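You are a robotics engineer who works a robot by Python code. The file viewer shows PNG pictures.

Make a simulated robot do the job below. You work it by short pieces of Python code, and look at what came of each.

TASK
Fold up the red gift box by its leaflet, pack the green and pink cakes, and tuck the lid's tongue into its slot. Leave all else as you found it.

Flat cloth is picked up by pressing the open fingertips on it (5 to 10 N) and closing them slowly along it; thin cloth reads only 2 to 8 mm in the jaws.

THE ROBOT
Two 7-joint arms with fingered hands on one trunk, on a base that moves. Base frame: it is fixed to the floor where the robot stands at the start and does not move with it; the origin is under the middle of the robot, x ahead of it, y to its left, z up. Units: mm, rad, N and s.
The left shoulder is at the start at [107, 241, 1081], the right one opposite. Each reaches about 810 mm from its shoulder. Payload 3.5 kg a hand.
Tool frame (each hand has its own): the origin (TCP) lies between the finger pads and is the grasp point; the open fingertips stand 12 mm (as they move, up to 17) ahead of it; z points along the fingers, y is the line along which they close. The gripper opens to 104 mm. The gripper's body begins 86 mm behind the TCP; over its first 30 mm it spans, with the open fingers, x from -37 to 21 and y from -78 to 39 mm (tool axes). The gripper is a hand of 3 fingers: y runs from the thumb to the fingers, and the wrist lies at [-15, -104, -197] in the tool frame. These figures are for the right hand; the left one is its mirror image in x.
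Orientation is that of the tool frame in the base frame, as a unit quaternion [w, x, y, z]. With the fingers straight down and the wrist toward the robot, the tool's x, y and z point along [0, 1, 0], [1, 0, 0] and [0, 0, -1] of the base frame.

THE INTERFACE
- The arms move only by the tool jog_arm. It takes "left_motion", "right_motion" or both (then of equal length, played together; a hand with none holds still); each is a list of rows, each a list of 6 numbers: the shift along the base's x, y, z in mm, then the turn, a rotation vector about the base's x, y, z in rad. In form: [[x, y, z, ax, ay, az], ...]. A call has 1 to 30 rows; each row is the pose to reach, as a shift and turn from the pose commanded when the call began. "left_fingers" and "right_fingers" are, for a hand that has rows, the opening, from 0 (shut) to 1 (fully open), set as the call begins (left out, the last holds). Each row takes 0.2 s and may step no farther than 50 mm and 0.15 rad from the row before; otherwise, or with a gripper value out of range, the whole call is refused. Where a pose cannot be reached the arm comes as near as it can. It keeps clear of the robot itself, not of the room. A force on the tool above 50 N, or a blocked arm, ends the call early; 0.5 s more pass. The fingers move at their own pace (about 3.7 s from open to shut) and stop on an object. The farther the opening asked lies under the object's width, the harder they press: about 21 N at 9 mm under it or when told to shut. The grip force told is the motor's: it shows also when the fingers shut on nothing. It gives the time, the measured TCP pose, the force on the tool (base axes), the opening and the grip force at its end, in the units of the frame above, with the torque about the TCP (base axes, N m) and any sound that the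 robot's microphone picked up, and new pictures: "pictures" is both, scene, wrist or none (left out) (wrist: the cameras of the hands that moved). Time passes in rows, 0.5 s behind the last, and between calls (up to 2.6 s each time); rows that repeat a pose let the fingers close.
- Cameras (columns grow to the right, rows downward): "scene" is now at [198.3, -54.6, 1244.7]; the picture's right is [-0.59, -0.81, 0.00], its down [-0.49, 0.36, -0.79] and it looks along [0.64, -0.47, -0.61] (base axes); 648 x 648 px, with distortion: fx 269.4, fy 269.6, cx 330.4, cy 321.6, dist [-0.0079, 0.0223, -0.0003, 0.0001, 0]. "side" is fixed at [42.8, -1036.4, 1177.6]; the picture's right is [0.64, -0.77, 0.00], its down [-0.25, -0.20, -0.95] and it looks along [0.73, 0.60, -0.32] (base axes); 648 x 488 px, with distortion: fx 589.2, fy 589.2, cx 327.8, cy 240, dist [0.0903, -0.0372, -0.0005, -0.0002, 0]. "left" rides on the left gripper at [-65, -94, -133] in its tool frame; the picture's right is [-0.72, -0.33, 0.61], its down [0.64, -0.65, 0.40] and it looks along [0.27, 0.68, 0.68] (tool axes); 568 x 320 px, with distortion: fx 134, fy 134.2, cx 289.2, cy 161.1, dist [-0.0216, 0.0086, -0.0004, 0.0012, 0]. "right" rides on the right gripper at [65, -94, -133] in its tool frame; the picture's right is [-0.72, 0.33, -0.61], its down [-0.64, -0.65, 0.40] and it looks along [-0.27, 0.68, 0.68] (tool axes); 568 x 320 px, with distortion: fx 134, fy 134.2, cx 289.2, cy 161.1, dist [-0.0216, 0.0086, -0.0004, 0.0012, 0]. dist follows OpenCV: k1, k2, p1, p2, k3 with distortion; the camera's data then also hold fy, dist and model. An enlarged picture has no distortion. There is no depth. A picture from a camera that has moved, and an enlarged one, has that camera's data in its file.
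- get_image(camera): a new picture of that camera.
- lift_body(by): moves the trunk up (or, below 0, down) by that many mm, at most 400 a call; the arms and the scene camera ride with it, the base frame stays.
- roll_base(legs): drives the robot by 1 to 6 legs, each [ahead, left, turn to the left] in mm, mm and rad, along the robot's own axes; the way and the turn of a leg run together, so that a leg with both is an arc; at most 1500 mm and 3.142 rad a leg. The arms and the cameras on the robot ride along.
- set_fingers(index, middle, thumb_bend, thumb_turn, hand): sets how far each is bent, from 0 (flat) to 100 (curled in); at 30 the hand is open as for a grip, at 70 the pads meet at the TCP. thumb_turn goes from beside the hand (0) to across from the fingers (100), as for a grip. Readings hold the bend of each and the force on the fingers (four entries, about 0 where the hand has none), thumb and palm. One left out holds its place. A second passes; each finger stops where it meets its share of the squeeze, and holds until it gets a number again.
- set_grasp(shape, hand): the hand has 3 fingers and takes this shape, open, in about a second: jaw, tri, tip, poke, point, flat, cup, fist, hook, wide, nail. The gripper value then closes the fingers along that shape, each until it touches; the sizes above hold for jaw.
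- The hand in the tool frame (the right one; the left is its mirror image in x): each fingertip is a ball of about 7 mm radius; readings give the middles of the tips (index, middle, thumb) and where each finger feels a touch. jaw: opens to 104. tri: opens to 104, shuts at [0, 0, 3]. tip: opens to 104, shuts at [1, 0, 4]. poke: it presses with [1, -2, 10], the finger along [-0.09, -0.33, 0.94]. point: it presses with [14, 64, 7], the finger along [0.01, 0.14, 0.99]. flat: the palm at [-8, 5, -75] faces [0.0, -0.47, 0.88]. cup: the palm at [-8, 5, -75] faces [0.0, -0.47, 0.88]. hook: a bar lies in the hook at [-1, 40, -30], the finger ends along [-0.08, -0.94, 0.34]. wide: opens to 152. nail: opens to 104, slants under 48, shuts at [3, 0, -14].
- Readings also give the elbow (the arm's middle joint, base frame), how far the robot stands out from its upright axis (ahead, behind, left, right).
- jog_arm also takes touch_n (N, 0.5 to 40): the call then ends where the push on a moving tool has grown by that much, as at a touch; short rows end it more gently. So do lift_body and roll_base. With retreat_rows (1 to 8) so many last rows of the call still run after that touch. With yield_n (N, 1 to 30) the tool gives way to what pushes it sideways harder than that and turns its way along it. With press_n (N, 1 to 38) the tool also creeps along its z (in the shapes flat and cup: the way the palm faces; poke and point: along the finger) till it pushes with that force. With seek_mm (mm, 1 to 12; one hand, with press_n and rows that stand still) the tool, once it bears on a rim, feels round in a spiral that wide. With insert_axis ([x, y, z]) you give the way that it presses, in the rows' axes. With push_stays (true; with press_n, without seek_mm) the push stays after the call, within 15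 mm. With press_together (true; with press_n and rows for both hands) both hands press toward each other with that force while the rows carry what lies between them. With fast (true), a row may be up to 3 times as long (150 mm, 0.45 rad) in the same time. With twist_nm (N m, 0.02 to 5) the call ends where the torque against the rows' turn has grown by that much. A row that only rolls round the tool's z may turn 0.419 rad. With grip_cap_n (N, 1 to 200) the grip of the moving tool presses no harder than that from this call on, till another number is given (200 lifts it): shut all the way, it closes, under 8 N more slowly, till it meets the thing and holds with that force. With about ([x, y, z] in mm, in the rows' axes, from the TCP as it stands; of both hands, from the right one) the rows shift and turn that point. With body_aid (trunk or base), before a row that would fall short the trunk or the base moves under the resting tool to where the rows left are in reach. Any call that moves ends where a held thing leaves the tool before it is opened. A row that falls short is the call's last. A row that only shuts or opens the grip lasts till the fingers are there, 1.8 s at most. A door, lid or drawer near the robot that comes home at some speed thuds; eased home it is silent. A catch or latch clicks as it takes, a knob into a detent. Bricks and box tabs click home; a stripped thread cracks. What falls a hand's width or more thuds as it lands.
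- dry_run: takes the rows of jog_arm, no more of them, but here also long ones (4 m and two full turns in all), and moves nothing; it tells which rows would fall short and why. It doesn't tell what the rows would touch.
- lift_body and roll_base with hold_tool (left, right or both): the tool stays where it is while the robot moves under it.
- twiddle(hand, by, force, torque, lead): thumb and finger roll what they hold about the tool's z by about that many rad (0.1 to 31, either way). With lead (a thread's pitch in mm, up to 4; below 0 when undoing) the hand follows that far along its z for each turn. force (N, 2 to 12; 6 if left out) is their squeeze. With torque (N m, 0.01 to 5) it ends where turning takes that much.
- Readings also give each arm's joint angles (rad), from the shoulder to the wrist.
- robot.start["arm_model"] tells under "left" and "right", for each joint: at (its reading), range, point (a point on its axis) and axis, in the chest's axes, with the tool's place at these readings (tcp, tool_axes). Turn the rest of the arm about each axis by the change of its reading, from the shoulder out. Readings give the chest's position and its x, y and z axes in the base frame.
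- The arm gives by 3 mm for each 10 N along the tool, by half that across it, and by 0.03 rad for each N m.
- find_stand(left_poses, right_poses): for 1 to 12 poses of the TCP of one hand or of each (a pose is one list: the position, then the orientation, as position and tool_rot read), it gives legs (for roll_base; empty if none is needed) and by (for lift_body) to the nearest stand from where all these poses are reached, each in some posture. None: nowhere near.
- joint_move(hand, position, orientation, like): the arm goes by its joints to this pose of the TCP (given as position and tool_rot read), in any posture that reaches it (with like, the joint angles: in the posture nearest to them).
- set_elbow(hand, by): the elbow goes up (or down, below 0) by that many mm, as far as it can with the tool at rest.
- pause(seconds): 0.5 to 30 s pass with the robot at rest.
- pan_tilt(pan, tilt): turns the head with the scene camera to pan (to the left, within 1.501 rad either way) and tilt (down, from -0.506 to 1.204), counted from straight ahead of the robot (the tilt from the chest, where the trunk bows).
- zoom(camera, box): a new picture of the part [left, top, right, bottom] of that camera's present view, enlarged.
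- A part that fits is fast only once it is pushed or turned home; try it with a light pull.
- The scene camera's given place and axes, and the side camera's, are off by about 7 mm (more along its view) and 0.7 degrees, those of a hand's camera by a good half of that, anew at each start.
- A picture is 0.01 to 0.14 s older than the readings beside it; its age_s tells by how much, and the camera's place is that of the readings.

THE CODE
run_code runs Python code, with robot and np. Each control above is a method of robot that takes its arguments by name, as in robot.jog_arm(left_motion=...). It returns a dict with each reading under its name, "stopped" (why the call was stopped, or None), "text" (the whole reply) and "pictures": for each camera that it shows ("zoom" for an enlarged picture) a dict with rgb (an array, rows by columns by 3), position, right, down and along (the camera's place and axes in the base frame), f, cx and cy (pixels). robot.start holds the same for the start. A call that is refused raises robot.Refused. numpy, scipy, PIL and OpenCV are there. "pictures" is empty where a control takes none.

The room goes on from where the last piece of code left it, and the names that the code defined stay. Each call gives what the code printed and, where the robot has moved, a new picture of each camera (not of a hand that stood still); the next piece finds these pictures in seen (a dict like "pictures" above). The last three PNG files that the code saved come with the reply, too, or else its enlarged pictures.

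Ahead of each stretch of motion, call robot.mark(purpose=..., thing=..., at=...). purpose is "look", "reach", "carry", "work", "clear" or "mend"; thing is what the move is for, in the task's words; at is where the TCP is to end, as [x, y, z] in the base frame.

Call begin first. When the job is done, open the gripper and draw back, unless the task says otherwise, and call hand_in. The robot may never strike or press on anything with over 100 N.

Request:
begin()

```text
The code runs in /workdir/runs/start0.
t: 0.0
left_position: [533.9, 18.5, 1062.4]
left_tool_rot: [-0.001, 0.707, 0.707, 0.0]
left_force: [-0.3, 0.1, -0.4]
left_wrist_torque: [0.0, -0.03, -0.02]
left_grip_width: 103.7
left_grasp_force: 0.1
left_shape: jaw
left_bend: [30.0, 30.0, 30.0, 97.0]
left_finger forces: [0.1, 0.0, 0.1, 0.0, 0.1, 0.1]
left_fingertips: [[-5.8, 58.9, 2.6], [10.9, 59.2, 4.4], [0.0, -58.9, 2.0]]
left_joint angles: [1.874, 0.18, -1.026, 1.721, 1.002, -2.011, 1.248]
left_elbow: [405.8, 270.3, 1110.4]
right_position: [363.1, -387.9, 972.9]
right_tool_rot: [0.0, 0.707, 0.708, 0.0]
right_force: [0.6, 0.0, 0.0]
right_wrist_torque: [-0.02, 0.03, 0.02]
right_grip_width: 103.4
right_grasp_force: 0.0
right_shape: jaw
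right_bend: [30.0, 30.0, 30.0, 97.0]
right_finger forces: [0.0, 0.0, 0.1, 0.0, 0.0, 0.1]
right_fingertips: [[5.9, 57.9, 3.3], [-11.2, 58.9, 4.0], [-0.3, -58.3, 2.2]]
right_joint angles: [-0.024, 1.154, 0.977, 2.492, 1.433, -1.78, 0.565]
right_elbow: [95.9, -526.2, 979.2]
trunk travel left (down, up): [-179.0, 575.0]
robot x, y, heading: [4.1, -0.3, 0.002]
stands out: [609.0, 240.0, 334.0, 598.0]
chest position: [88.4, -0.2, 1085.4]
chest axes: [[0.9698, 0.0, -0.2439], [0.0, 1.0, 0.0], [0.2439, 0.0, 0.9698]]
head pan, tilt: [-0.628, 0.658]
at 0 s; pictures: scene, right, left, side
```

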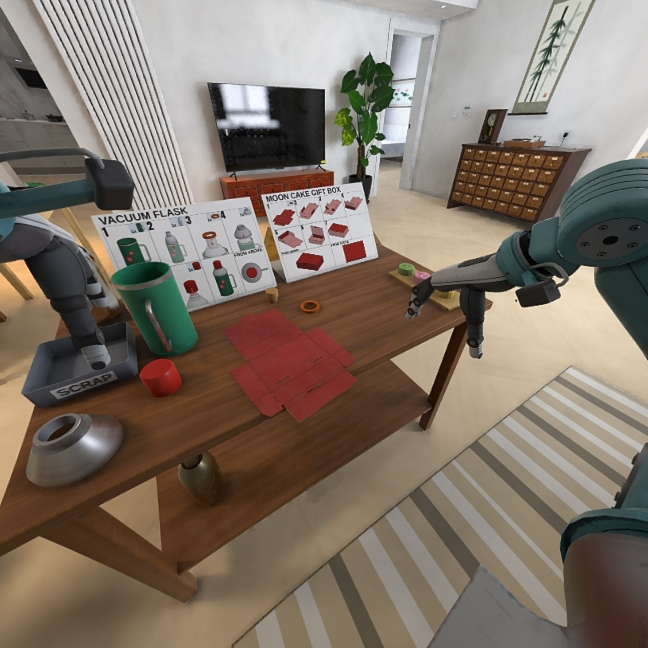

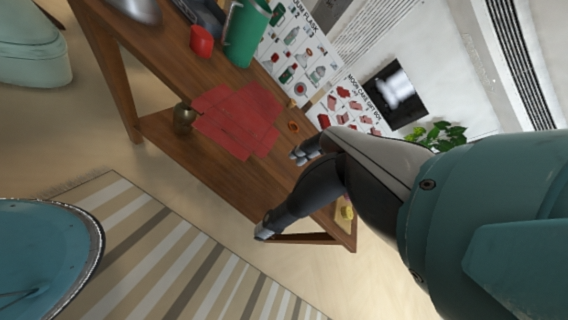

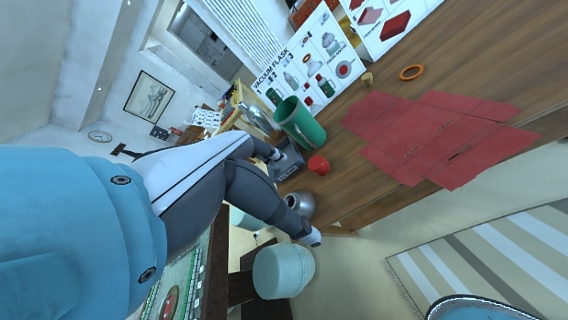

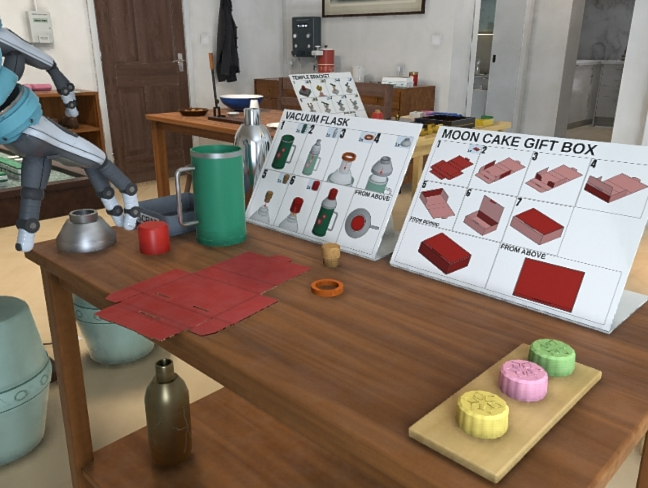

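```python
from PIL import Image
def sv(p,name):
    Image.fromarray(np.asarray(p['rgb']).astype(np.uint8)).save(name)
r=robot.zoom(camera='side',box=[390,110,650,340]); z=r['pictures']['zoom']; print(z['rgb'].shape, {k:v for k,v in z.items() if k!='rgb'}); sv(z,'a.png')
r=robot.zoom(camera='side',box=[85,220,325,380]); z=r['pictures']['zoom']; sv(z,'b.png')
r=robot.zoom(camera='scene',box=[210,285,370,445]); z=r['pictures']['zoom']; sv(z,'c.png')
print(robot.start.keys())
print(robot.start['arm_model'])
```

```text
Traceback (most recent call last):
  File "code1", line 5, in <module>
    r=robot.zoom(camera='side',box=[390,110,650,340]); z=r['pictures']['zoom']; print(z['rgb'].shape, {k:v for k,v in z.items() if k!='rgb'}); sv(z,'a.png')
Refused: 650 is not a number from 0 to 648
at 0 s; pictures: none, as the robot has not moved
```

```python
r=robot.zoom(camera='side',box=[388,110,648,340]); z=r['pictures']['zoom']; print(z['rgb'].shape, {k:v for k,v in z.items() if k!='rgb'}); sv(z,'a.png')
r=robot.zoom(camera='side',box=[85,220,325,380]); z=r['pictures']['zoom']; sv(z,'b.png')
r=robot.zoom(camera='scene',box=[210,285,370,445]); z=r['pictures']['zoom']; sv(z,'c.png')
print(robot.start.keys())
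print(robot.start['arm_model'])
```

```text
(488, 648, 3) {'position': array([   42.8, -1036.4,  1177.6]), 'right': array([ 0.6354, -0.7722,  0.    ]), 'down': array([-0.2456, -0.202 , -0.9481]), 'along': array([ 0.7321,  0.6024, -0.318 ]), 'f': 1254.5, 'cx': -49.9, 'cy': 275.2, 'age_s': 0.104}
dict_keys(['stopped', 'text', 't', 'left_position', 'left_tool_rot', 'left_force', 'left_wrist_torque', 'left_grip_width', 'left_grasp_force', 'left_shape', 'left_bend', 'left_finger forces', 'left_fingertips', 'left_joint angles', 'left_elbow', 'right_position', 'right_tool_rot', 'right_force', 'right_wrist_torque', 'right_grip_width', 'right_grasp_force', 'right_shape', 'right_bend', 'right_finger forces', 'right_fingertips', 'right_joint angles', 'right_elbow', 'trunk travel left (down, up)', 'robot x, y, heading', 'stands out', 'chest position', 'chest axes', 'head pan, tilt', 'pictures', 'arm_model'])
{'left': {'at': [1.87431, 0.17907, -1.02573, 1.72142, 1.00199, -2.0101, 1.24826], 'range': [[-1.15192, 2.96706], [-0.40143, 2.56563], [-2.56563, 2.56563], [0.03491, 2.51327], [-2.86234, 2.86234], [-2.00713, 2.00713], [-3.00197, 3.00197]], 'point': [[20.0, 173.5, 0.0], [20.0, 240.5, 0.0], [105.0, 256.6, 26.6], [302.9, 270.1, 104.2], [316.2, 195.0, 158.6], [287.7, 32.5, 251.3], [330.5, 32.5, 216.8]], 'axis': [[0.0, -1.0, 0.0], [-0.2989, 0.0, 0.9543], [-0.939, -0.1782, -0.2941], [0.3437, -0.5102, -0.7884], [0.1503, 0.8586, -0.4901], [-0.5959, -0.3169, -0.7379], [-0.7779, -0.0004, 0.6284]], 'slides': [False, False, False, False, False, False, False], 'tcp': [437.0, 17.5, 85.4], 'tool_axes': [[-0.0003, 1.0, 0.0003], [0.97, 0.0002, 0.243], [0.243, 0.0004, -0.97]]}, 'right': {'at': [-0.02443, 1.15349, 0.97791, 2.49216, 1.43274, -1.78006, 0.56496], 'range': [[-1.15192, 2.96706], [-0.40143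, 2.56563], [-2.56563, 2.56563], [0.03491, 2.51327], [-2.86234, 2.86234], [-2.00713, 2.00713], [-3.00197, 3.00197]], 'point': [[20.0, -173.5, 0.0], [20.0, -240.5, 0.0], [19.1, -323.2, -36.7], [33.6, -525.9, -100.8], [78.4, -502.7, -22.0], [146.0, -403.4, 124.3], [188.8, -403.4, 89.8]], 'axis': [[0.0, -1.0, 0.0], [-0.9997, 0.0, 0.0244], [-0.0099, -0.9142, -0.4052], [-0.8167, -0.2264, 0.5308], [0.3568, 0.5248, 0.7729], [0.3369, -0.8439, 0.4175], [0.7782, 0.0, -0.628]], 'slides': [False, False, False, False, False, False, False], 'tcp': [295.3, -388.3, -41.5], 'tool_axes': [[-0.0008, 1.0, -0.001], [0.9699, 0.001, 0.2436], [0.2436, -0.0008, -0.9699]]}}
at 0 s; pictures: a.png, b.png, c.png
```

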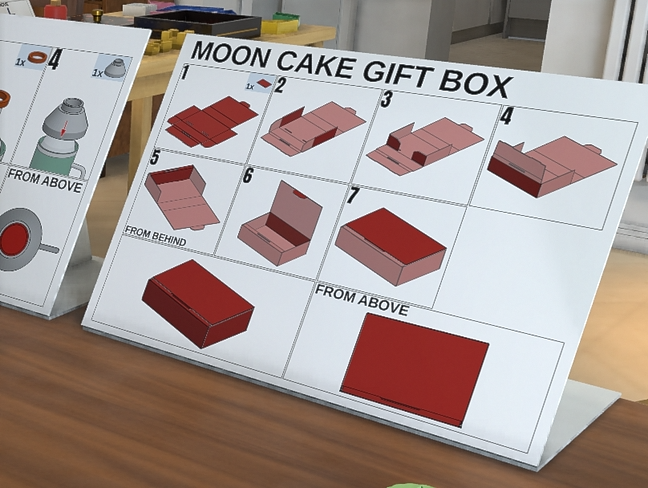

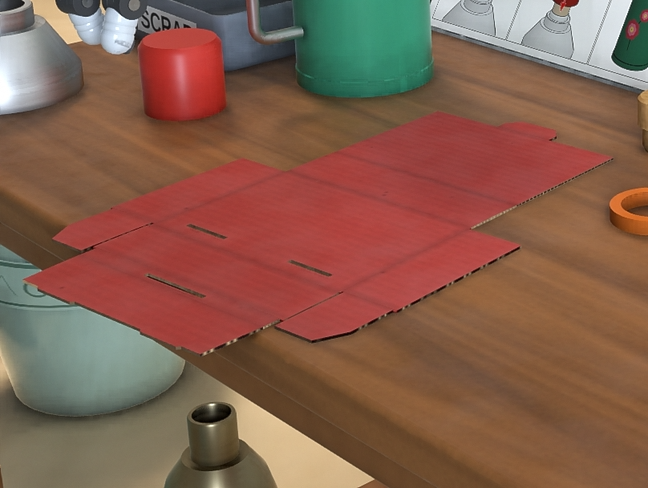

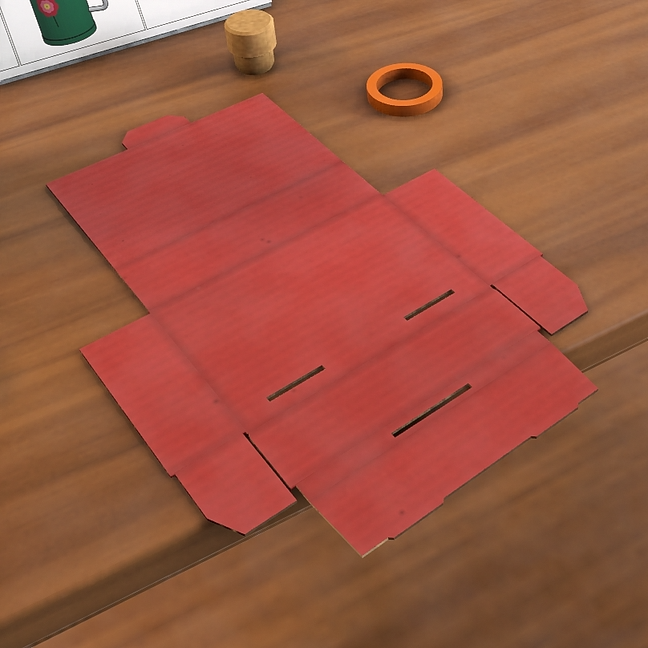

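```python
r=robot.zoom(camera='side',box=[420,135,535,195]); sv(r['pictures']['zoom'],'a.png')
r=robot.zoom(camera='side',box=[520,145,648,215]); sv(r['pictures']['zoom'],'b.png')
r=robot.zoom(camera='side',box=[405,178,520,245]); sv(r['pictures']['zoom'],'c.png')
```

```text
at 0 s; pictures: a.png, b.png, c.png
```

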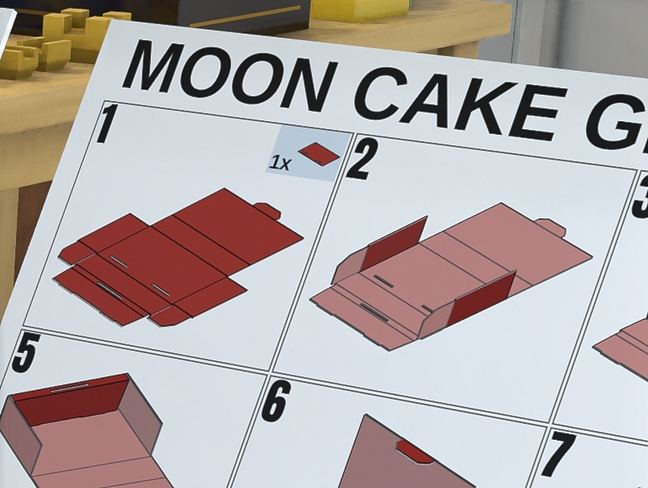

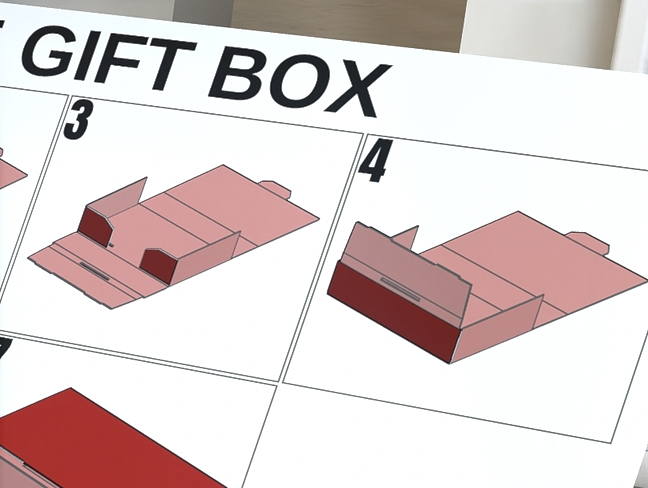

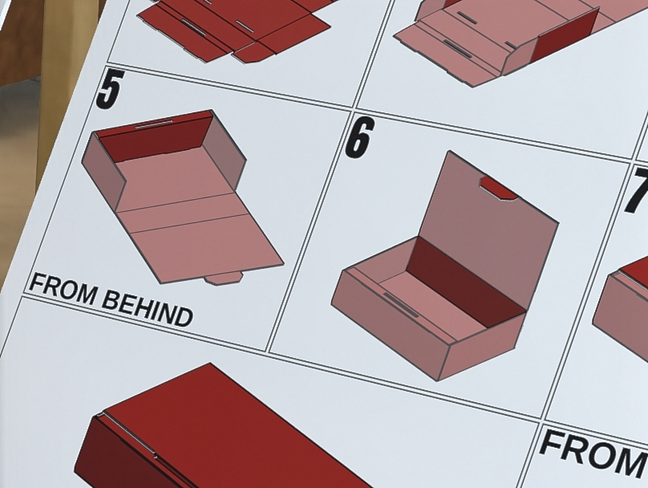

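```python
r=robot.zoom(camera='side',box=[495,190,603,271]); sv(r['pictures']['zoom'],'a.png')
r=robot.zoom(camera='side',box=[400,215,508,296]); sv(r['pictures']['zoom'],'b.png')
r=robot.zoom(camera='side',box=[495,240,603,321]); sv(r['pictures']['zoom'],'c.png')
```

```text
at 0 s; pictures: a.png, b.png, c.png
```

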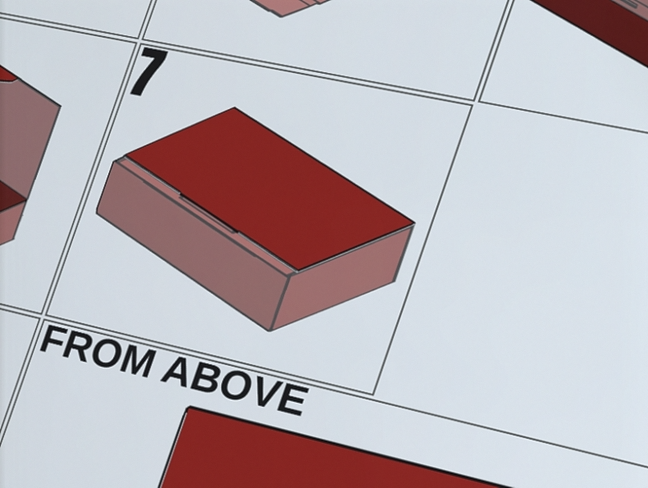

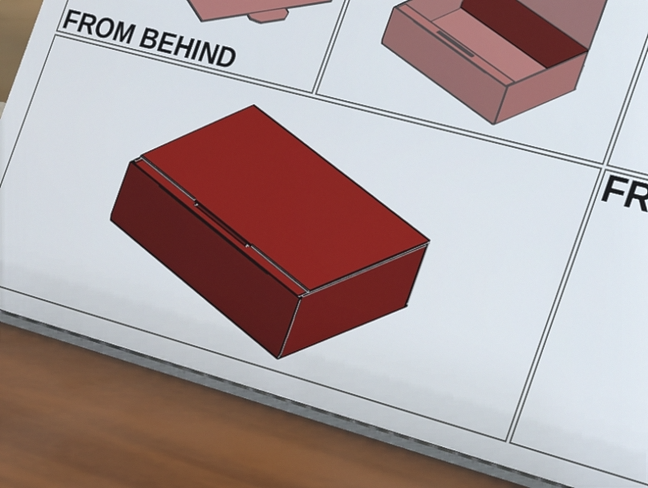

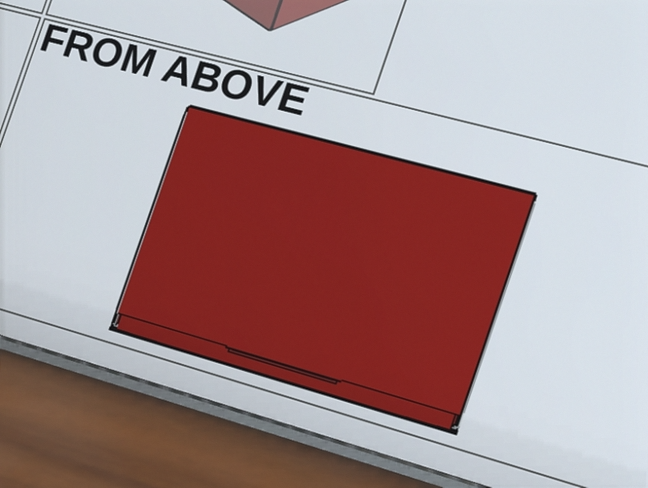

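```python
import cv2
from scipy.spatial.transform import Rotation as Rot
np.set_printoptions(precision=1,suppress=True,linewidth=160)
def zm(cam,box,name=None):
    z=robot.zoom(camera=cam,box=[float(b) for b in box])['pictures']['zoom']
    if name: sv(z,name)
    return z
def ray(p,u,v):
    fx=p['f']; fy=p.get('fy',fx)
    if p.get('dist') is not None:
        K=np.array([[fx,0,p['cx']],[0,fy,p['cy']],[0,0,1.]])
        x,y=cv2.undistortPoints(np.array([[[u,v]]],float),K,np.array(p['dist'],float))[0,0]
    else:
        x=(u-p['cx'])/fx; y=(v-p['cy'])/fy
    d=np.array(p['along'])+x*np.array(p['right'])+y*np.array(p['down'])
    return np.array(p['position'],float), d/np.linalg.norm(d)
def onz(p,u,v,z):
    o,d=ray(p,u,v); return o+d*(z-o[2])/d[2]
def tri(*obs):
    A=np.zeros((3,3));b=np.zeros(3);rs=[]
    for p,u,v in obs:
        o,d=ray(p,u,v);M=np.eye(3)-np.outer(d,d);A+=M;b+=M@o;rs.append((o,M))
    X=np.linalg.solve(A,b)
    return X,[round(float(np.linalg.norm(M@(X-o))),1) for o,M in rs]
def proj(p,X):
    X=np.atleast_2d(np.array(X,float))-np.array(p['position'])
    c=np.stack([X@np.array(p['right']),X@np.array(p['down']),X@np.array(p['along'])],1)
    fx=p['f']; fy=p.get('fy',fx)
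    K=np.array([[fx,0,p['cx']],[0,fy,p['cy']],[0,0,1.]])
    D=np.array(p['dist'],float) if p.get('dist') is not None else np.zeros(5)
    return cv2.projectPoints(c,np.zeros(3),np.zeros(3),K,D)[0][:,0]
S1=zm('scene',[215,295,365,430],'a.png')
S2=zm('scene',[250,320,358,428],'b.png')
D1=zm('side',[90,235,320,350],'c.png')
for k,p in robot.start['pictures'].items(): print(k,{a:b for a,b in p.items() if a!='rgb'})
print({a:b for a,b in S1.items() if a!='rgb'})
```

```text
scene {'position': array([ 198.3,  -54.6, 1244.7]), 'right': array([-0.6, -0.8,  0. ]), 'down': array([-0.5,  0.4, -0.8]), 'along': array([ 0.6, -0.5, -0.6]), 'f': 269.4, 'cx': 330.4, 'cy': 321.6, 'fy': 269.6, 'dist': array([-0.,  0., -0.,  0.,  0.]), 'model': 'radial', 'age_s': 0.117}
right {'position': array([ 269.5, -323.1, 1105.4]), 'right': array([ 0.3, -0.7,  0.6]), 'down': array([-0.7, -0.6, -0.4]), 'along': array([ 0.7, -0.3, -0.7]), 'f': 134.0, 'cx': 289.2, 'cy': 161.1, 'fy': 134.2, 'dist': array([-0.,  0., -0.,  0.,  0.]), 'model': 'radial', 'age_s': 0.114}
left {'position': array([ 438.4,  -47.3, 1195.8]), 'right': array([-0.3, -0.7, -0.6]), 'down': array([-0.7,  0.6, -0.4]), 'along': array([ 0.7,  0.3, -0.7]), 'f': 134.0, 'cx': 289.2, 'cy': 161.1, 'fy': 134.2, 'dist': array([-0.,  0., -0.,  0.,  0.]), 'model': 'radial', 'age_s': 0.129}
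side {'position': array([   42.8, -1036.4,  1177.6]), 'right': array([ 0.6, -0.8,  0. ]), 'down': array([-0.2, -0.2, -0.9]), 'along': array([ 0.7,  0.6, -0.3]), 'f': 589.2, 'cx': 327.8, 'cy': 240.0, 'fy': 589.2, 'dist': array([ 0.1, -0. , -0. , -0. ,  0. ]), 'model': 'radial', 'age_s': 0.104}
{'position': array([ 198.3,  -54.6, 1244.7]), 'right': array([-0.6, -0.8,  0. ]), 'down': array([-0.5,  0.4, -0.8]), 'along': array([ 0.6, -0.5, -0.6]), 'f': 1163.2, 'cx': 498.5, 'cy': 147.2, 'age_s': 0.117}
at 0 s; pictures: a.png, b.png, c.png
```

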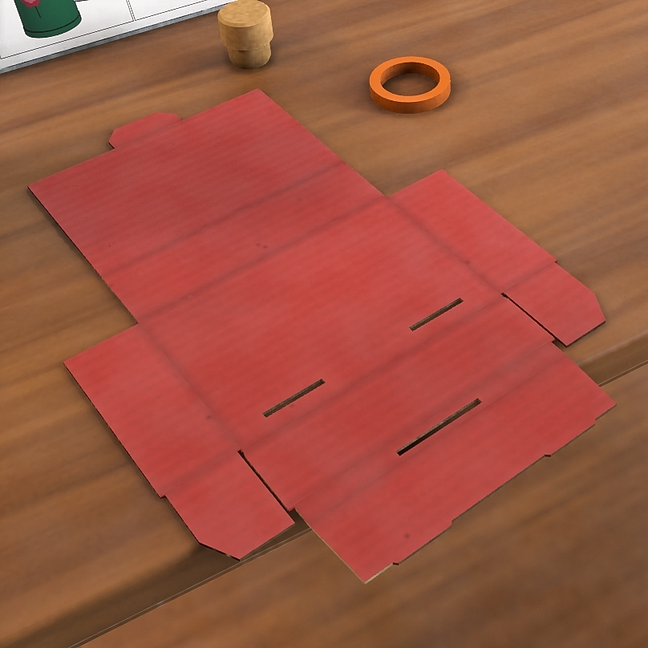

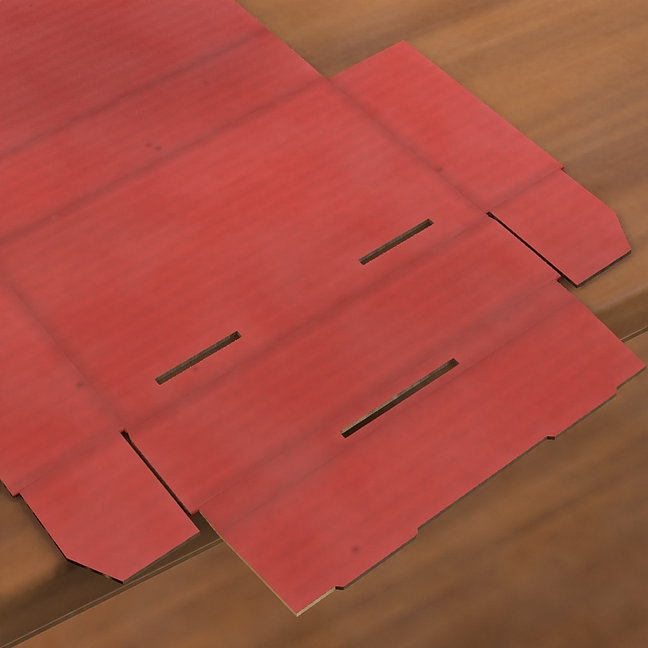

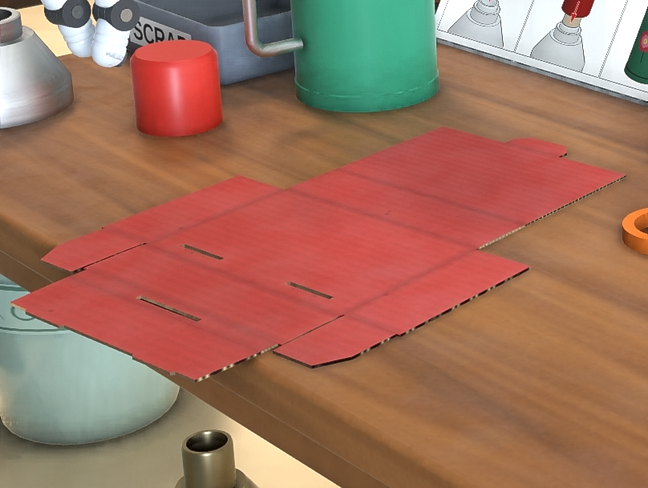

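```python
pairs={'lidL':((28,185),(443,126.5)),'lidR':((260,89),(626,175)),'sideR_back':((442,169.5),(529,266)),'sideL_back':((64.5,361),(238,176)),
'inL':((363,582),(12,303)),'inR':((616,403.5),(196,379)),'earR_in':((567,344),(273,350)),'earR_out':((605,320),(312,365)),'earL_out':((240,557),(41,259)),
'slotTL':((398,453),(138,297)),'slotTR':((480,400),(200,319.5)),'sLL':((263.5,415),(185,246)),'sLR':((324,381),(222,258.5)),'sRL':((411,328.5),(290,283.5)),'sRR':((462,299.5),(332,297.5))}
P0={}
for k,(a,b) in pairs.items():
    X,e=tri((S1,*a),(D1,*b)); P0[k]=X; print(k,X,e)
```

```text
lidL [ 854.2 -150.4  756.1] [3.3, 3.3]
lidR [ 863.5 -323.4  757. ] [3.1, 3.1]
sideR_back [ 708.8 -379.3  757.3] [1.9, 1.9]
sideL_back [ 692.2 -116.9  755.7] [2.2, 2.2]
inL [ 482.3 -182.7  754.4] [0.6, 0.6]
inR [ 492.2 -345.5  756.7] [0.5, 0.5]
earR_in [ 539.4 -350.1  757.2] [0.5, 0.5]
earR_out [ 541.6 -379.7  756.9] [0.2, 0.2]
earL_out [ 526.1 -141.8  755.8] [0.1, 0.1]
slotTL [ 532.8 -233.9  755.9] [0.4, 0.4]
slotTR [ 536.5 -287.9  756.6] [0.1, 0.1]
sLL [ 596.3 -189.7  754.5] [0.6, 0.6]
sLR [ 596.9 -226.7  756.1] [0.5, 0.5]
sRL [ 601.8 -286.1  755.6] [0.9, 0.9]
sRR [ 603.2 -322.4  756.7] [0.6, 0.6]
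at 0 s; pictures: none, as the robot has not moved
```

```python
def ortho(p,z,org,ang,ur,vr,s,name=None,grid=10,lab=50):
    # picture: up = +u (box depth), left = +v
    c,sn=np.cos(ang),np.sin(ang)
    U=np.arange(ur[1],ur[0],-1/s);V=np.arange(vr[1],vr[0],-1/s)
    VV,UU=np.meshgrid(V,U)
    X=np.stack([org[0]+c*UU-sn*VV,org[1]+sn*UU+c*VV,np.full_like(UU,z)],-1).reshape(-1,3)
    uv=proj(p,X).reshape(len(U),len(V),2).astype(np.float32)
    im=cv2.remap(np.asarray(p['rgb']).astype(np.uint8),uv[...,0],uv[...,1],cv2.INTER_CUBIC)
    ov=im.copy()
    for u in range(int(np.ceil(ur[0]/grid))*grid,int(ur[1]),grid):
        y=int(round((ur[1]-u)*s)); cv2.line(ov,(0,y),(im.shape[1],y),(255,255,255) if u%lab else (0,255,255),1)
    for v in range(int(np.ceil(vr[0]/grid))*grid,int(vr[1]),grid):
        x=int(round((vr[1]-v)*s)); cv2.line(ov,(x,0),(x,im.shape[0]),(255,255,255) if v%lab else (0,255,255),1)
    im=cv2.addWeighted(im,0.8,ov,0.2,0)
    for u in range(int(np.ceil(ur[0]/lab))*lab,int(ur[1]),lab): cv2.putText(im,str(u),(2,int((ur[1]-u)*s)),0,0.4,(255,255,0),1)
    for v in range(int(np.ceil(vr[0]/lab))*lab,int(vr[1]),lab): cv2.putText(im,str(v),(int((vr[1]-v)*s),12),0,0.4,(255,255,0),1)
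    if name: Image.fromarray(im).save(name)
    return im
im=ortho(S1,756,(588,-257),0.057,(-120,310),(-150,150),3,'a.png')
im=ortho(S2,756,(588,-257),0.057,(-115,130),(-140,140),4,'b.png')
SA=zm('scene',[20,150,500,500])
im=ortho(SA,754,(0,0),0,(400,1200),(-950,350),0.9,'c.png',grid=50,lab=100)
```

```text
at 0 s; pictures: a.png, b.png, c.png
```

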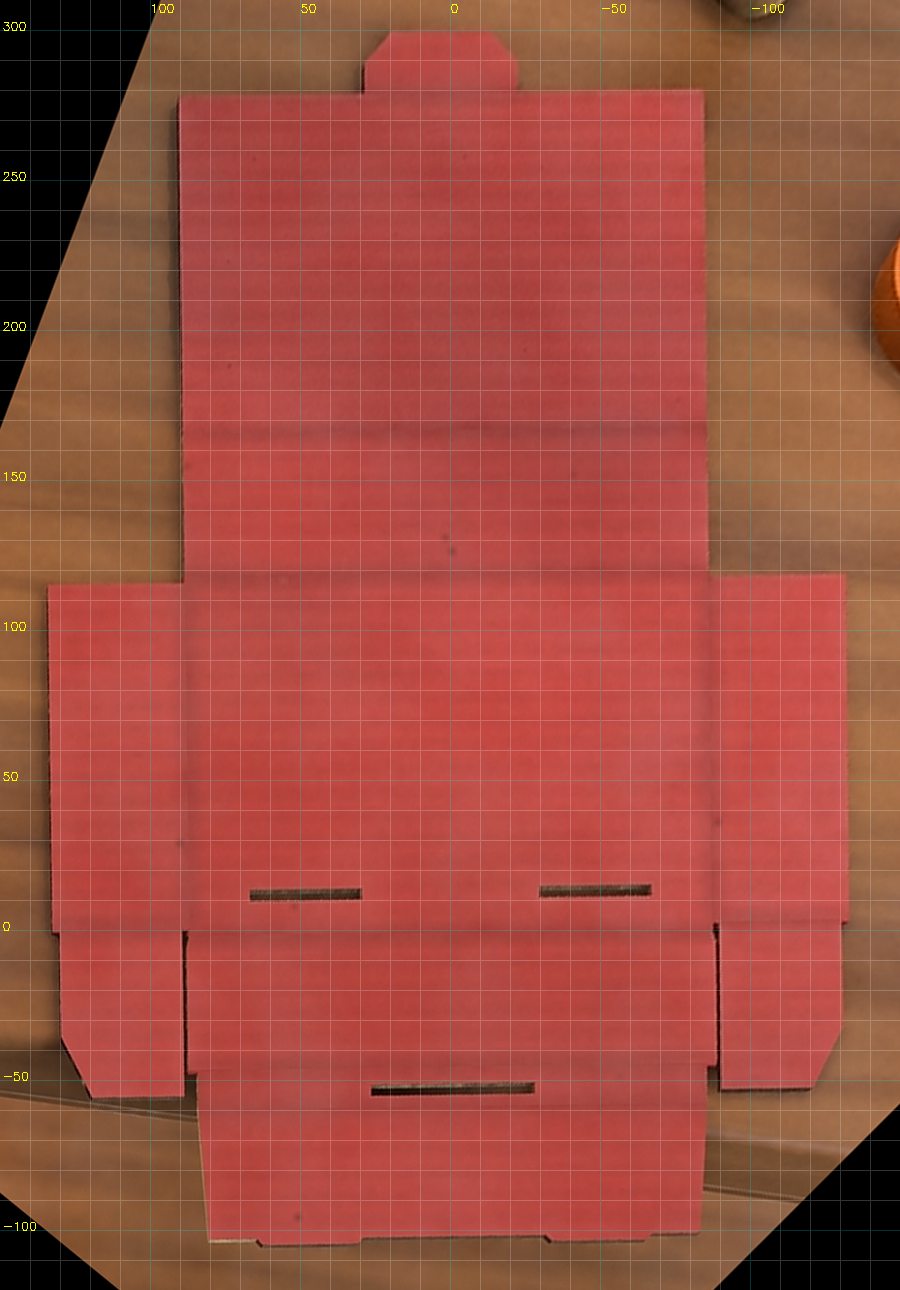

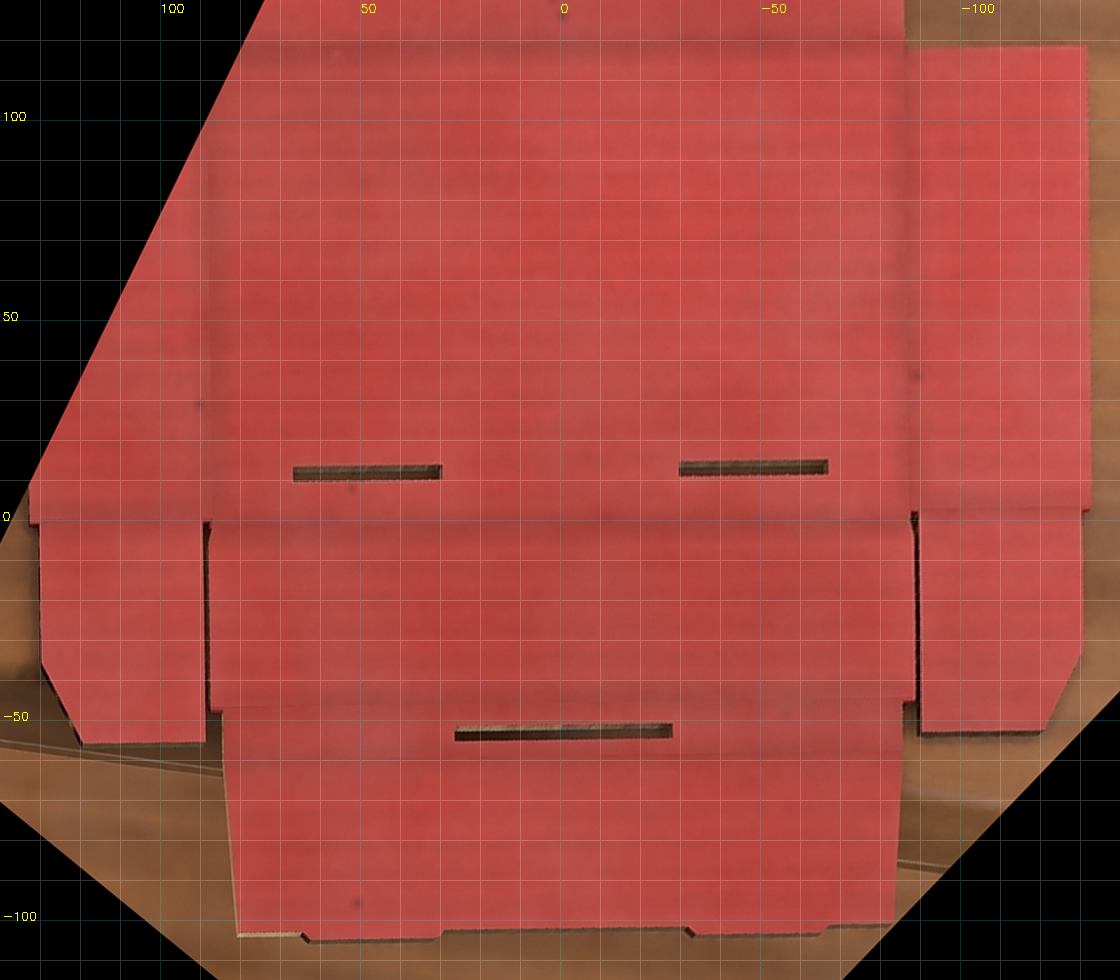

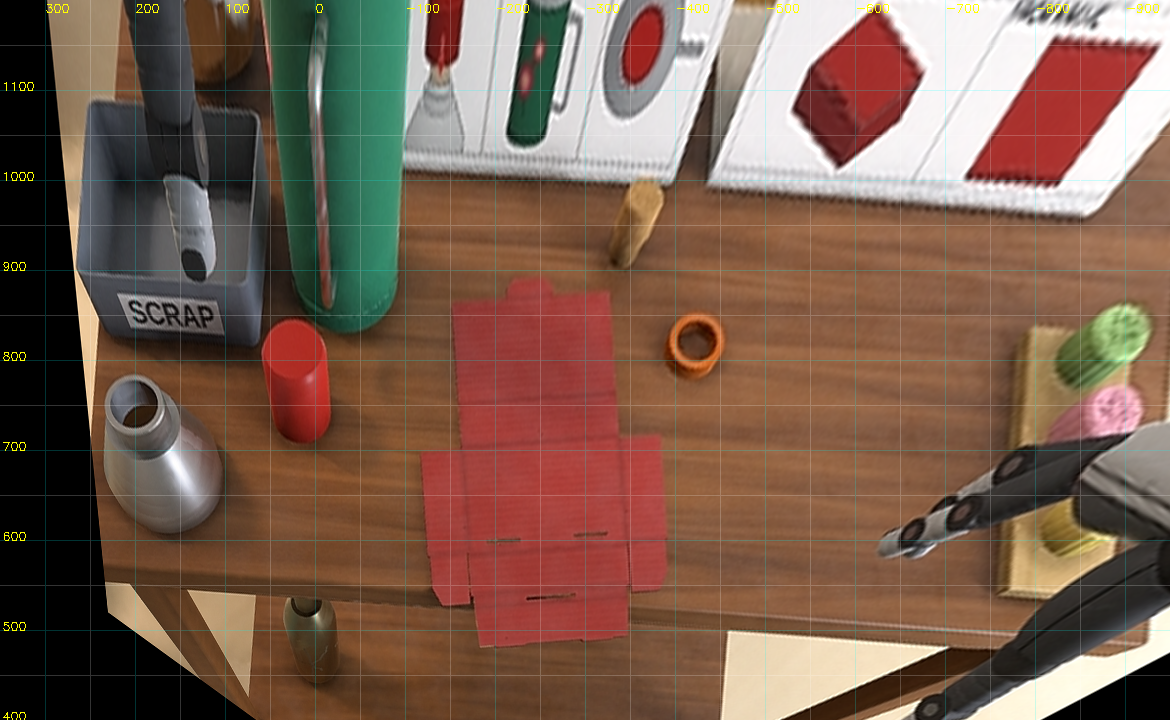

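```python
zm('scene',[395,235,535,375],'a.png')
zm('side',[0,120,190,263],'b.png')
zm('side',[170,280,290,350],'c.png')
```

```text
at 0 s; pictures: a.png, b.png, c.png
```

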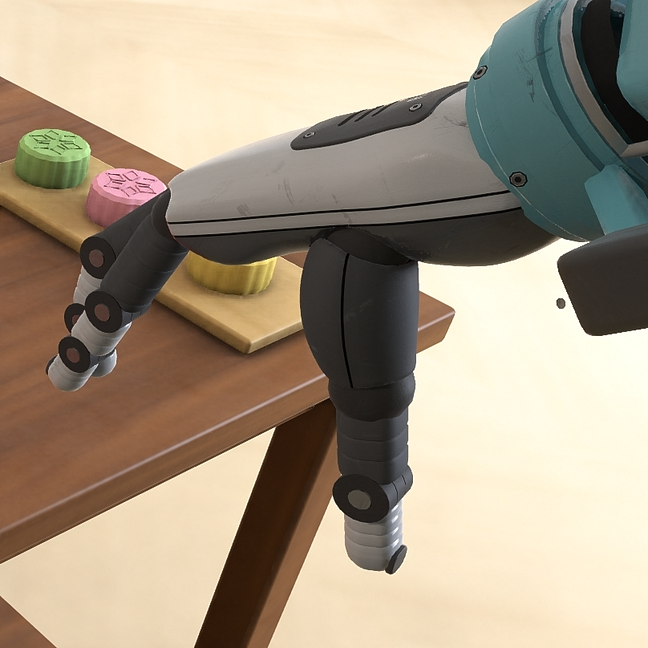

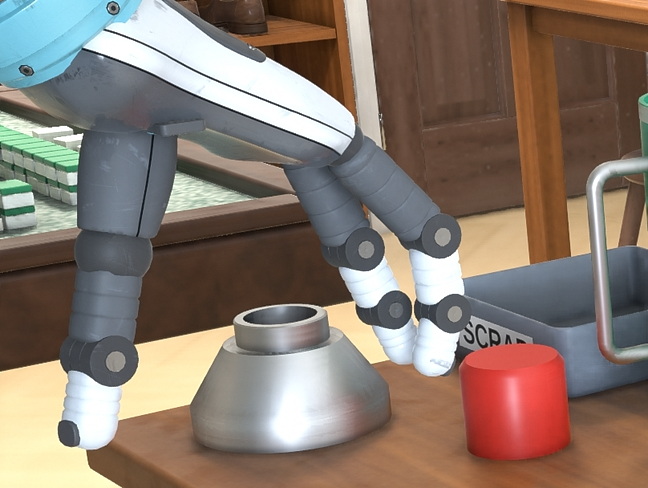

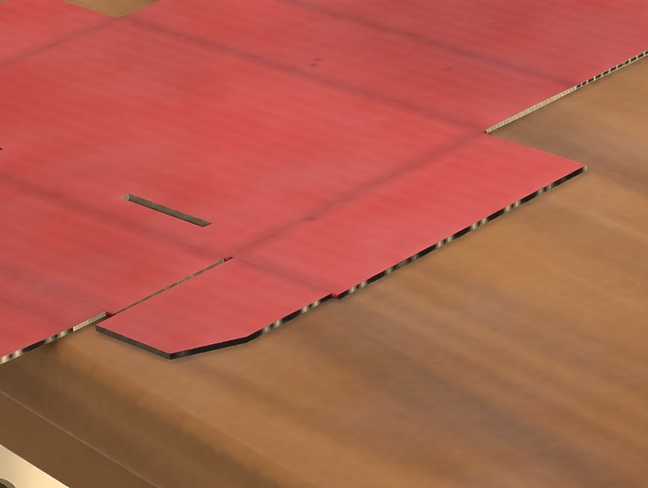

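```python
zm('right',[220,125,420,250],'a.png')
zm('side',[60,160,168,241],'b.png')
CK=zm('side',[400,310,640,488],'c.png')
```

```text
at 0 s; pictures: a.png, b.png, c.png
```

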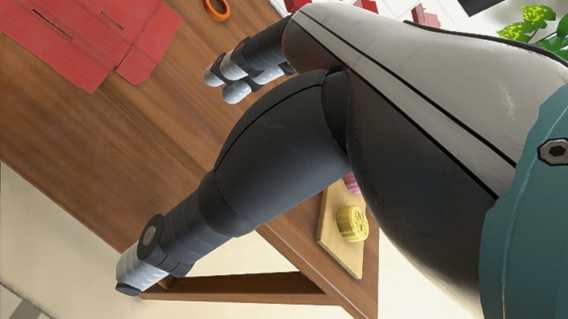

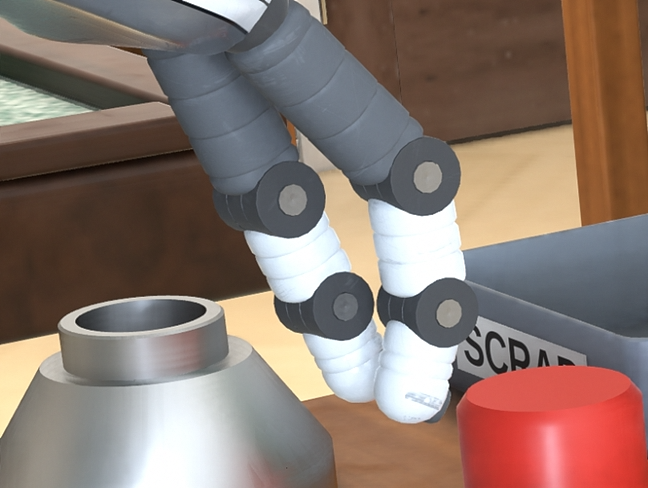

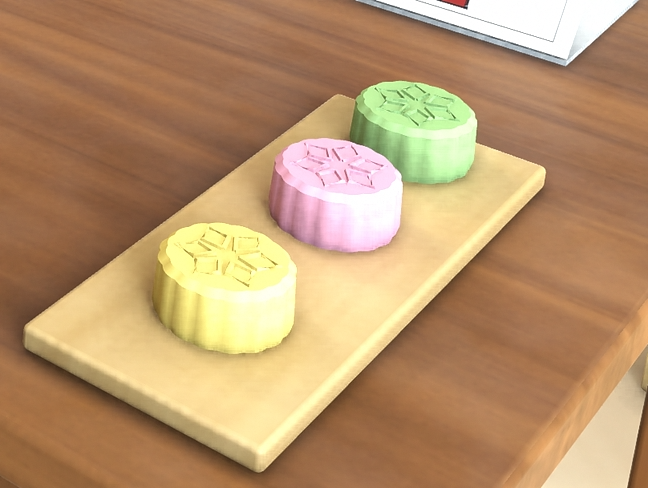

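```python
def RQ(q): return Rot.from_quat([q[1],q[2],q[3],q[0]])
def QR(R):
    q=R.as_quat(); return [float(q[3]),float(q[0]),float(q[1]),float(q[2])]
def tips(r,h): return np.array(r[h+'_position'])+RQ(r[h+'_tool_rot']).apply(np.array(r[h+'_fingertips']))
def draw(p,pts,name,rad=7,lines=None,sc=1):
    im=np.asarray(p['rgb']).astype(np.uint8).copy()
    if sc!=1: im=cv2.resize(im,None,fx=sc,fy=sc,interpolation=cv2.INTER_CUBIC)
    f=lambda uv:tuple(int(round(((a+0.5)*sc-0.5)*16)) for a in uv)
    for X in ([] if pts is None else np.atleast_2d(pts)):
        d=(X-p['position'])@p['along']
        if d<=0: continue
        uv=proj(p,X)[0]
        if np.abs(uv).max()<5000: cv2.circle(im,f(uv),int(16*sc*rad*p['f']/d),(0,255,0),1,cv2.LINE_AA,4)
    for L in (lines or []):
        uv=proj(p,L)
        for a,b in zip(uv[:-1],uv[1:]):
            if np.abs([a,b]).max()<5000: cv2.line(im,f(a),f(b),(0,255,255),1,cv2.LINE_AA,4)
    Image.fromarray(im).save(name)
st=robot.start
T=np.vstack([tips(st,'left'),tips(st,'right')]); print(T)
C1=zm('scene',[385,255,493,363]); draw(C1,T,'a.png')
C2=zm('side',[0,80,240,260]); draw(C2,T,'b.png',sc=2)
C3=zm('scene',[40,265,148,373]); draw(C3,T,'c.png')
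```

```text
[[ 592.8   12.7 1059.7]
 [ 593.1   29.4 1057.9]
 [ 475.    18.5 1060.5]
 [ 421.  -381.9  969.6]
 [ 422.  -399.   968.9]
 [ 304.8 -388.3  970.7]]
at 0 s; pictures: a.png, b.png, c.png
```

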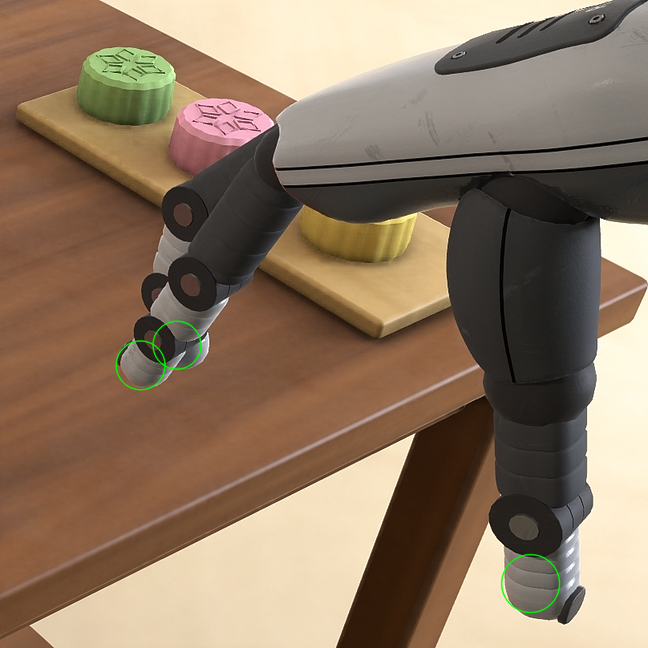

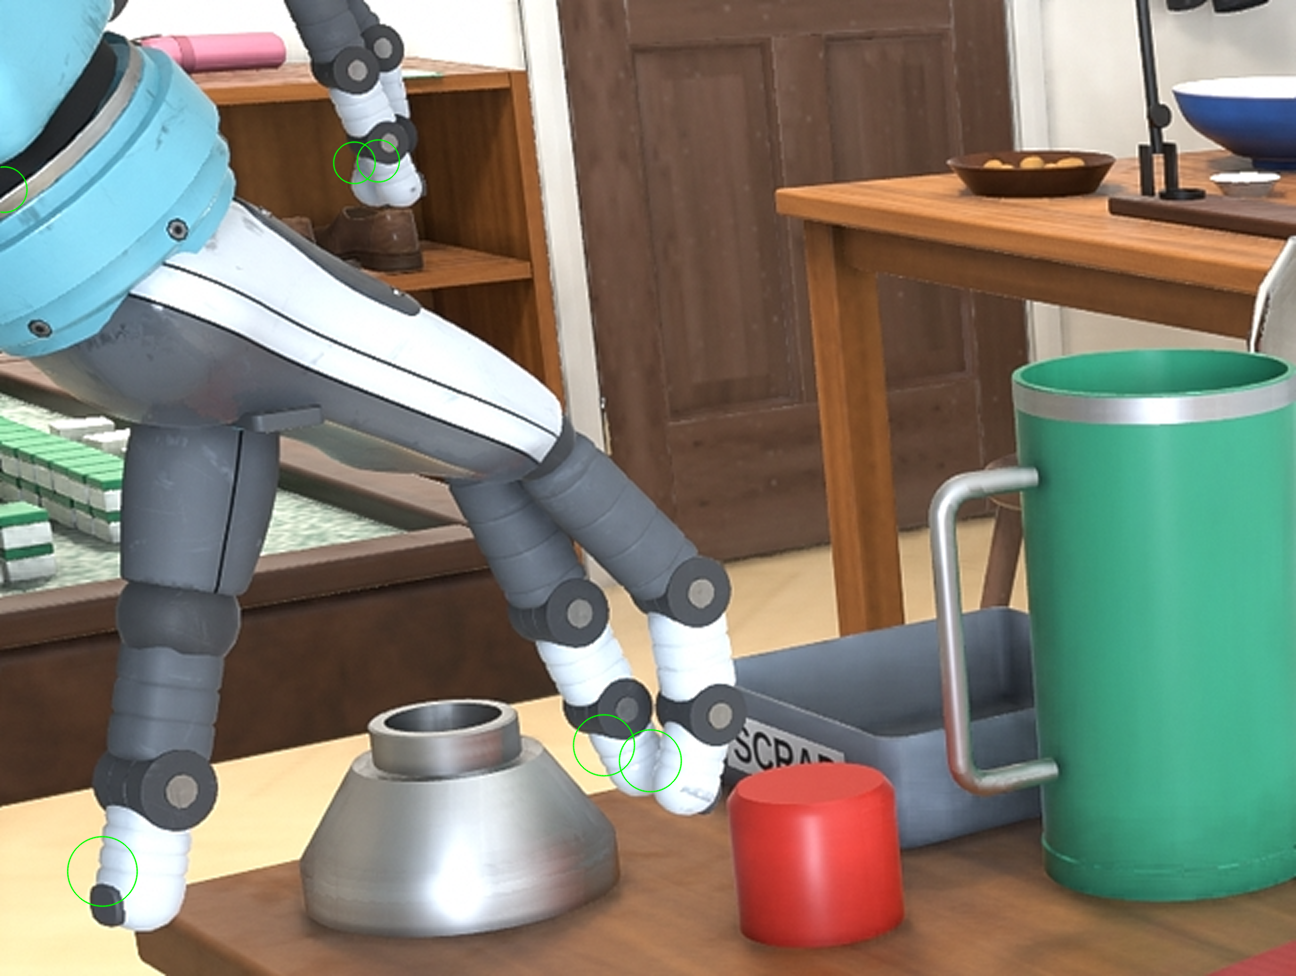

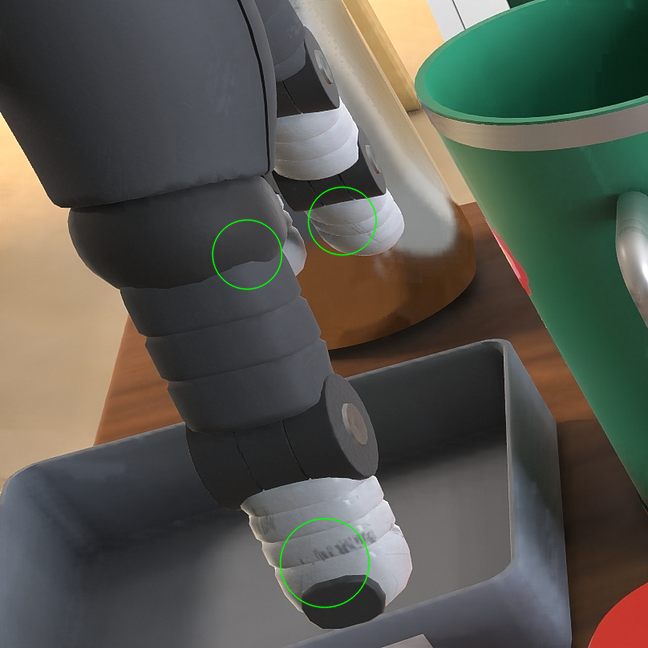

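```python
from scipy.optimize import least_squares
CAL={c:np.zeros(6) for c in ['scene','side','left','right']}
def cor(p,cam,cal=None):
    c=(cal or CAL)[cam]
    M=np.stack([p['right'],p['down'],p['along']],1).astype(float)
    M2=M@Rot.from_rotvec(c[3:]).as_matrix()
    q=dict(p); q['position']=np.array(p['position'])+M@c[:3]; q['right'],q['down'],q['along']=M2[:,0],M2[:,1],M2[:,2]
    return q
KN=[('scene',C1,T[3],(143,367),1.0),('scene',C1,T[4],(186,349),1.0),('scene',C1,T[5],(540,585),1.0),
    ('side',C2,T[5],(71.5,445),1.0),('side',C2,T[4],(344,390),1.0),('side',C2,T[3],(319,382),1.0),('side',C2,T[0],(200,93),1.0),('side',C2,T[1],(187,94),1.0),
    ('scene',C3,T[0],(365,220),1.0),('scene',C3,T[2],(345,565),1.0)]
PR=[[('scene',S1,a),('side',D1,b)] for a,b in pairs.values()]
PR+=[[('scene',C1,(129,67)),('side',CK,(415,104))],[('scene',C1,(16,105)),('side',CK,(338,94))],[('scene',C1,(382,323)),('side',CK,(25,328))],[('scene',C1,(226,118)),('side',CK,(337,165))]]
PZ=[]
def perp(p,uv,X):
    o,d=ray(p,*uv); w=X-o; return w-d*(w@d)
def fit():
    cams=['scene','side','left','right']
    def res(x):
        cal={c:x[6*i:6*i+6]*np.array([1,1,1,1e-3,1e-3,1e-3]) for i,c in enumerate(cams)}
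        out=[]
        for i,c in enumerate(cams): out+=list(x[6*i:6*i+6]/(np.array([4,4,6,8,8,8.])*(1 if i<2 else .6)))
        for c,p,X,uv,s in KN: out+=list(perp(cor(p,c,cal),uv,X)/s)
        Xs=[]
        for ob in PR:
            X,_=tri(*[(cor(p,c,cal),*uv) for c,p,uv in ob]); Xs.append(X)
            for c,p,uv in ob: out+=list(perp(cor(p,c,cal),uv,X)/0.5)
        zz=np.array(Xs)[:15,2]; out+=list((zz-zz.mean())/0.6)
        for z in PZ: out.append((zz.mean()-z)/0.4)
        return np.array(out)
    s=least_squares(res,np.zeros(24),loss='soft_l1')
    for i,c in enumerate(cams): CAL[c]=s.x[6*i:6*i+6]*np.array([1,1,1,1e-3,1e-3,1e-3])
    print(s.x.reshape(4,6),s.cost)
    print([round(float(np.linalg.norm(perp(cor(p,c),uv,X))),1) for c,p,X,uv,_ in KN])
fit()
for k,ob in zip(list(pairs)+['green','board1','board2','pink'],PR): print(k,*tri(*[(cor(p,c),*uv) for c,p,uv in ob]))
```

```text
[[ -2.6  -2.5  -1.2  -5.5   0.1  -2.3]
 [ -5.7  -1.5 -10.3   4.9   2.5  -1.4]
 [  0.    0.    0.    0.    0.    0. ]
 [  0.    0.    0.    0.    0.    0. ]] 16.266223128665004
[1.4, 1.1, 0.7, 0.5, 1.6, 0.9, 0.4, 0.9, 1.0, 0.4]
lidL [ 850.7 -146.6  761.1] [0.2, 0.2]
lidR [ 861.8 -319.1  760.6] [0.1, 0.1]
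sideR_back [ 707.  -374.6  760.8] [0.1, 0.1]
sideL_back [ 688.1 -113.3  761.4] [0.5, 0.5]
inL [ 478.8 -178.4  759.9] [0.2, 0.2]
inR [ 489.6 -340.3  760.7] [0.2, 0.2]
earR_in [ 536.8 -345.   761.2] [0.3, 0.3]
earR_out [ 539.3 -374.6  760.5] [0.0, 0.0]
earL_out [ 522.2 -137.9  761.6] [0.0, 0.0]
slotTL [ 529.5 -229.3  760.9] [0.2, 0.2]
slotTR [ 533.5 -283.   761.1] [0.3, 0.3]
sLL [ 592.7 -185.4  759.8] [0.1, 0.1]
sLR [ 593.5 -222.2  761.1] [0.3, 0.3]
sRL [ 598.9 -281.3  760.1] [0.1, 0.1]
sRR [ 600.6 -317.5  760.8] [0.2, 0.2]
green [ 774.6 -818.   795.6] [0.5, 0.5]
board1 [ 814.9 -766.2  767.5] [0.1, 0.1]
board2 [ 534.8 -746.1  768.1] [0.5, 0.5]
pink [ 694.6 -811.3  796.3] [0.3, 0.3]
at 0 s; pictures: none, as the robot has not moved
```

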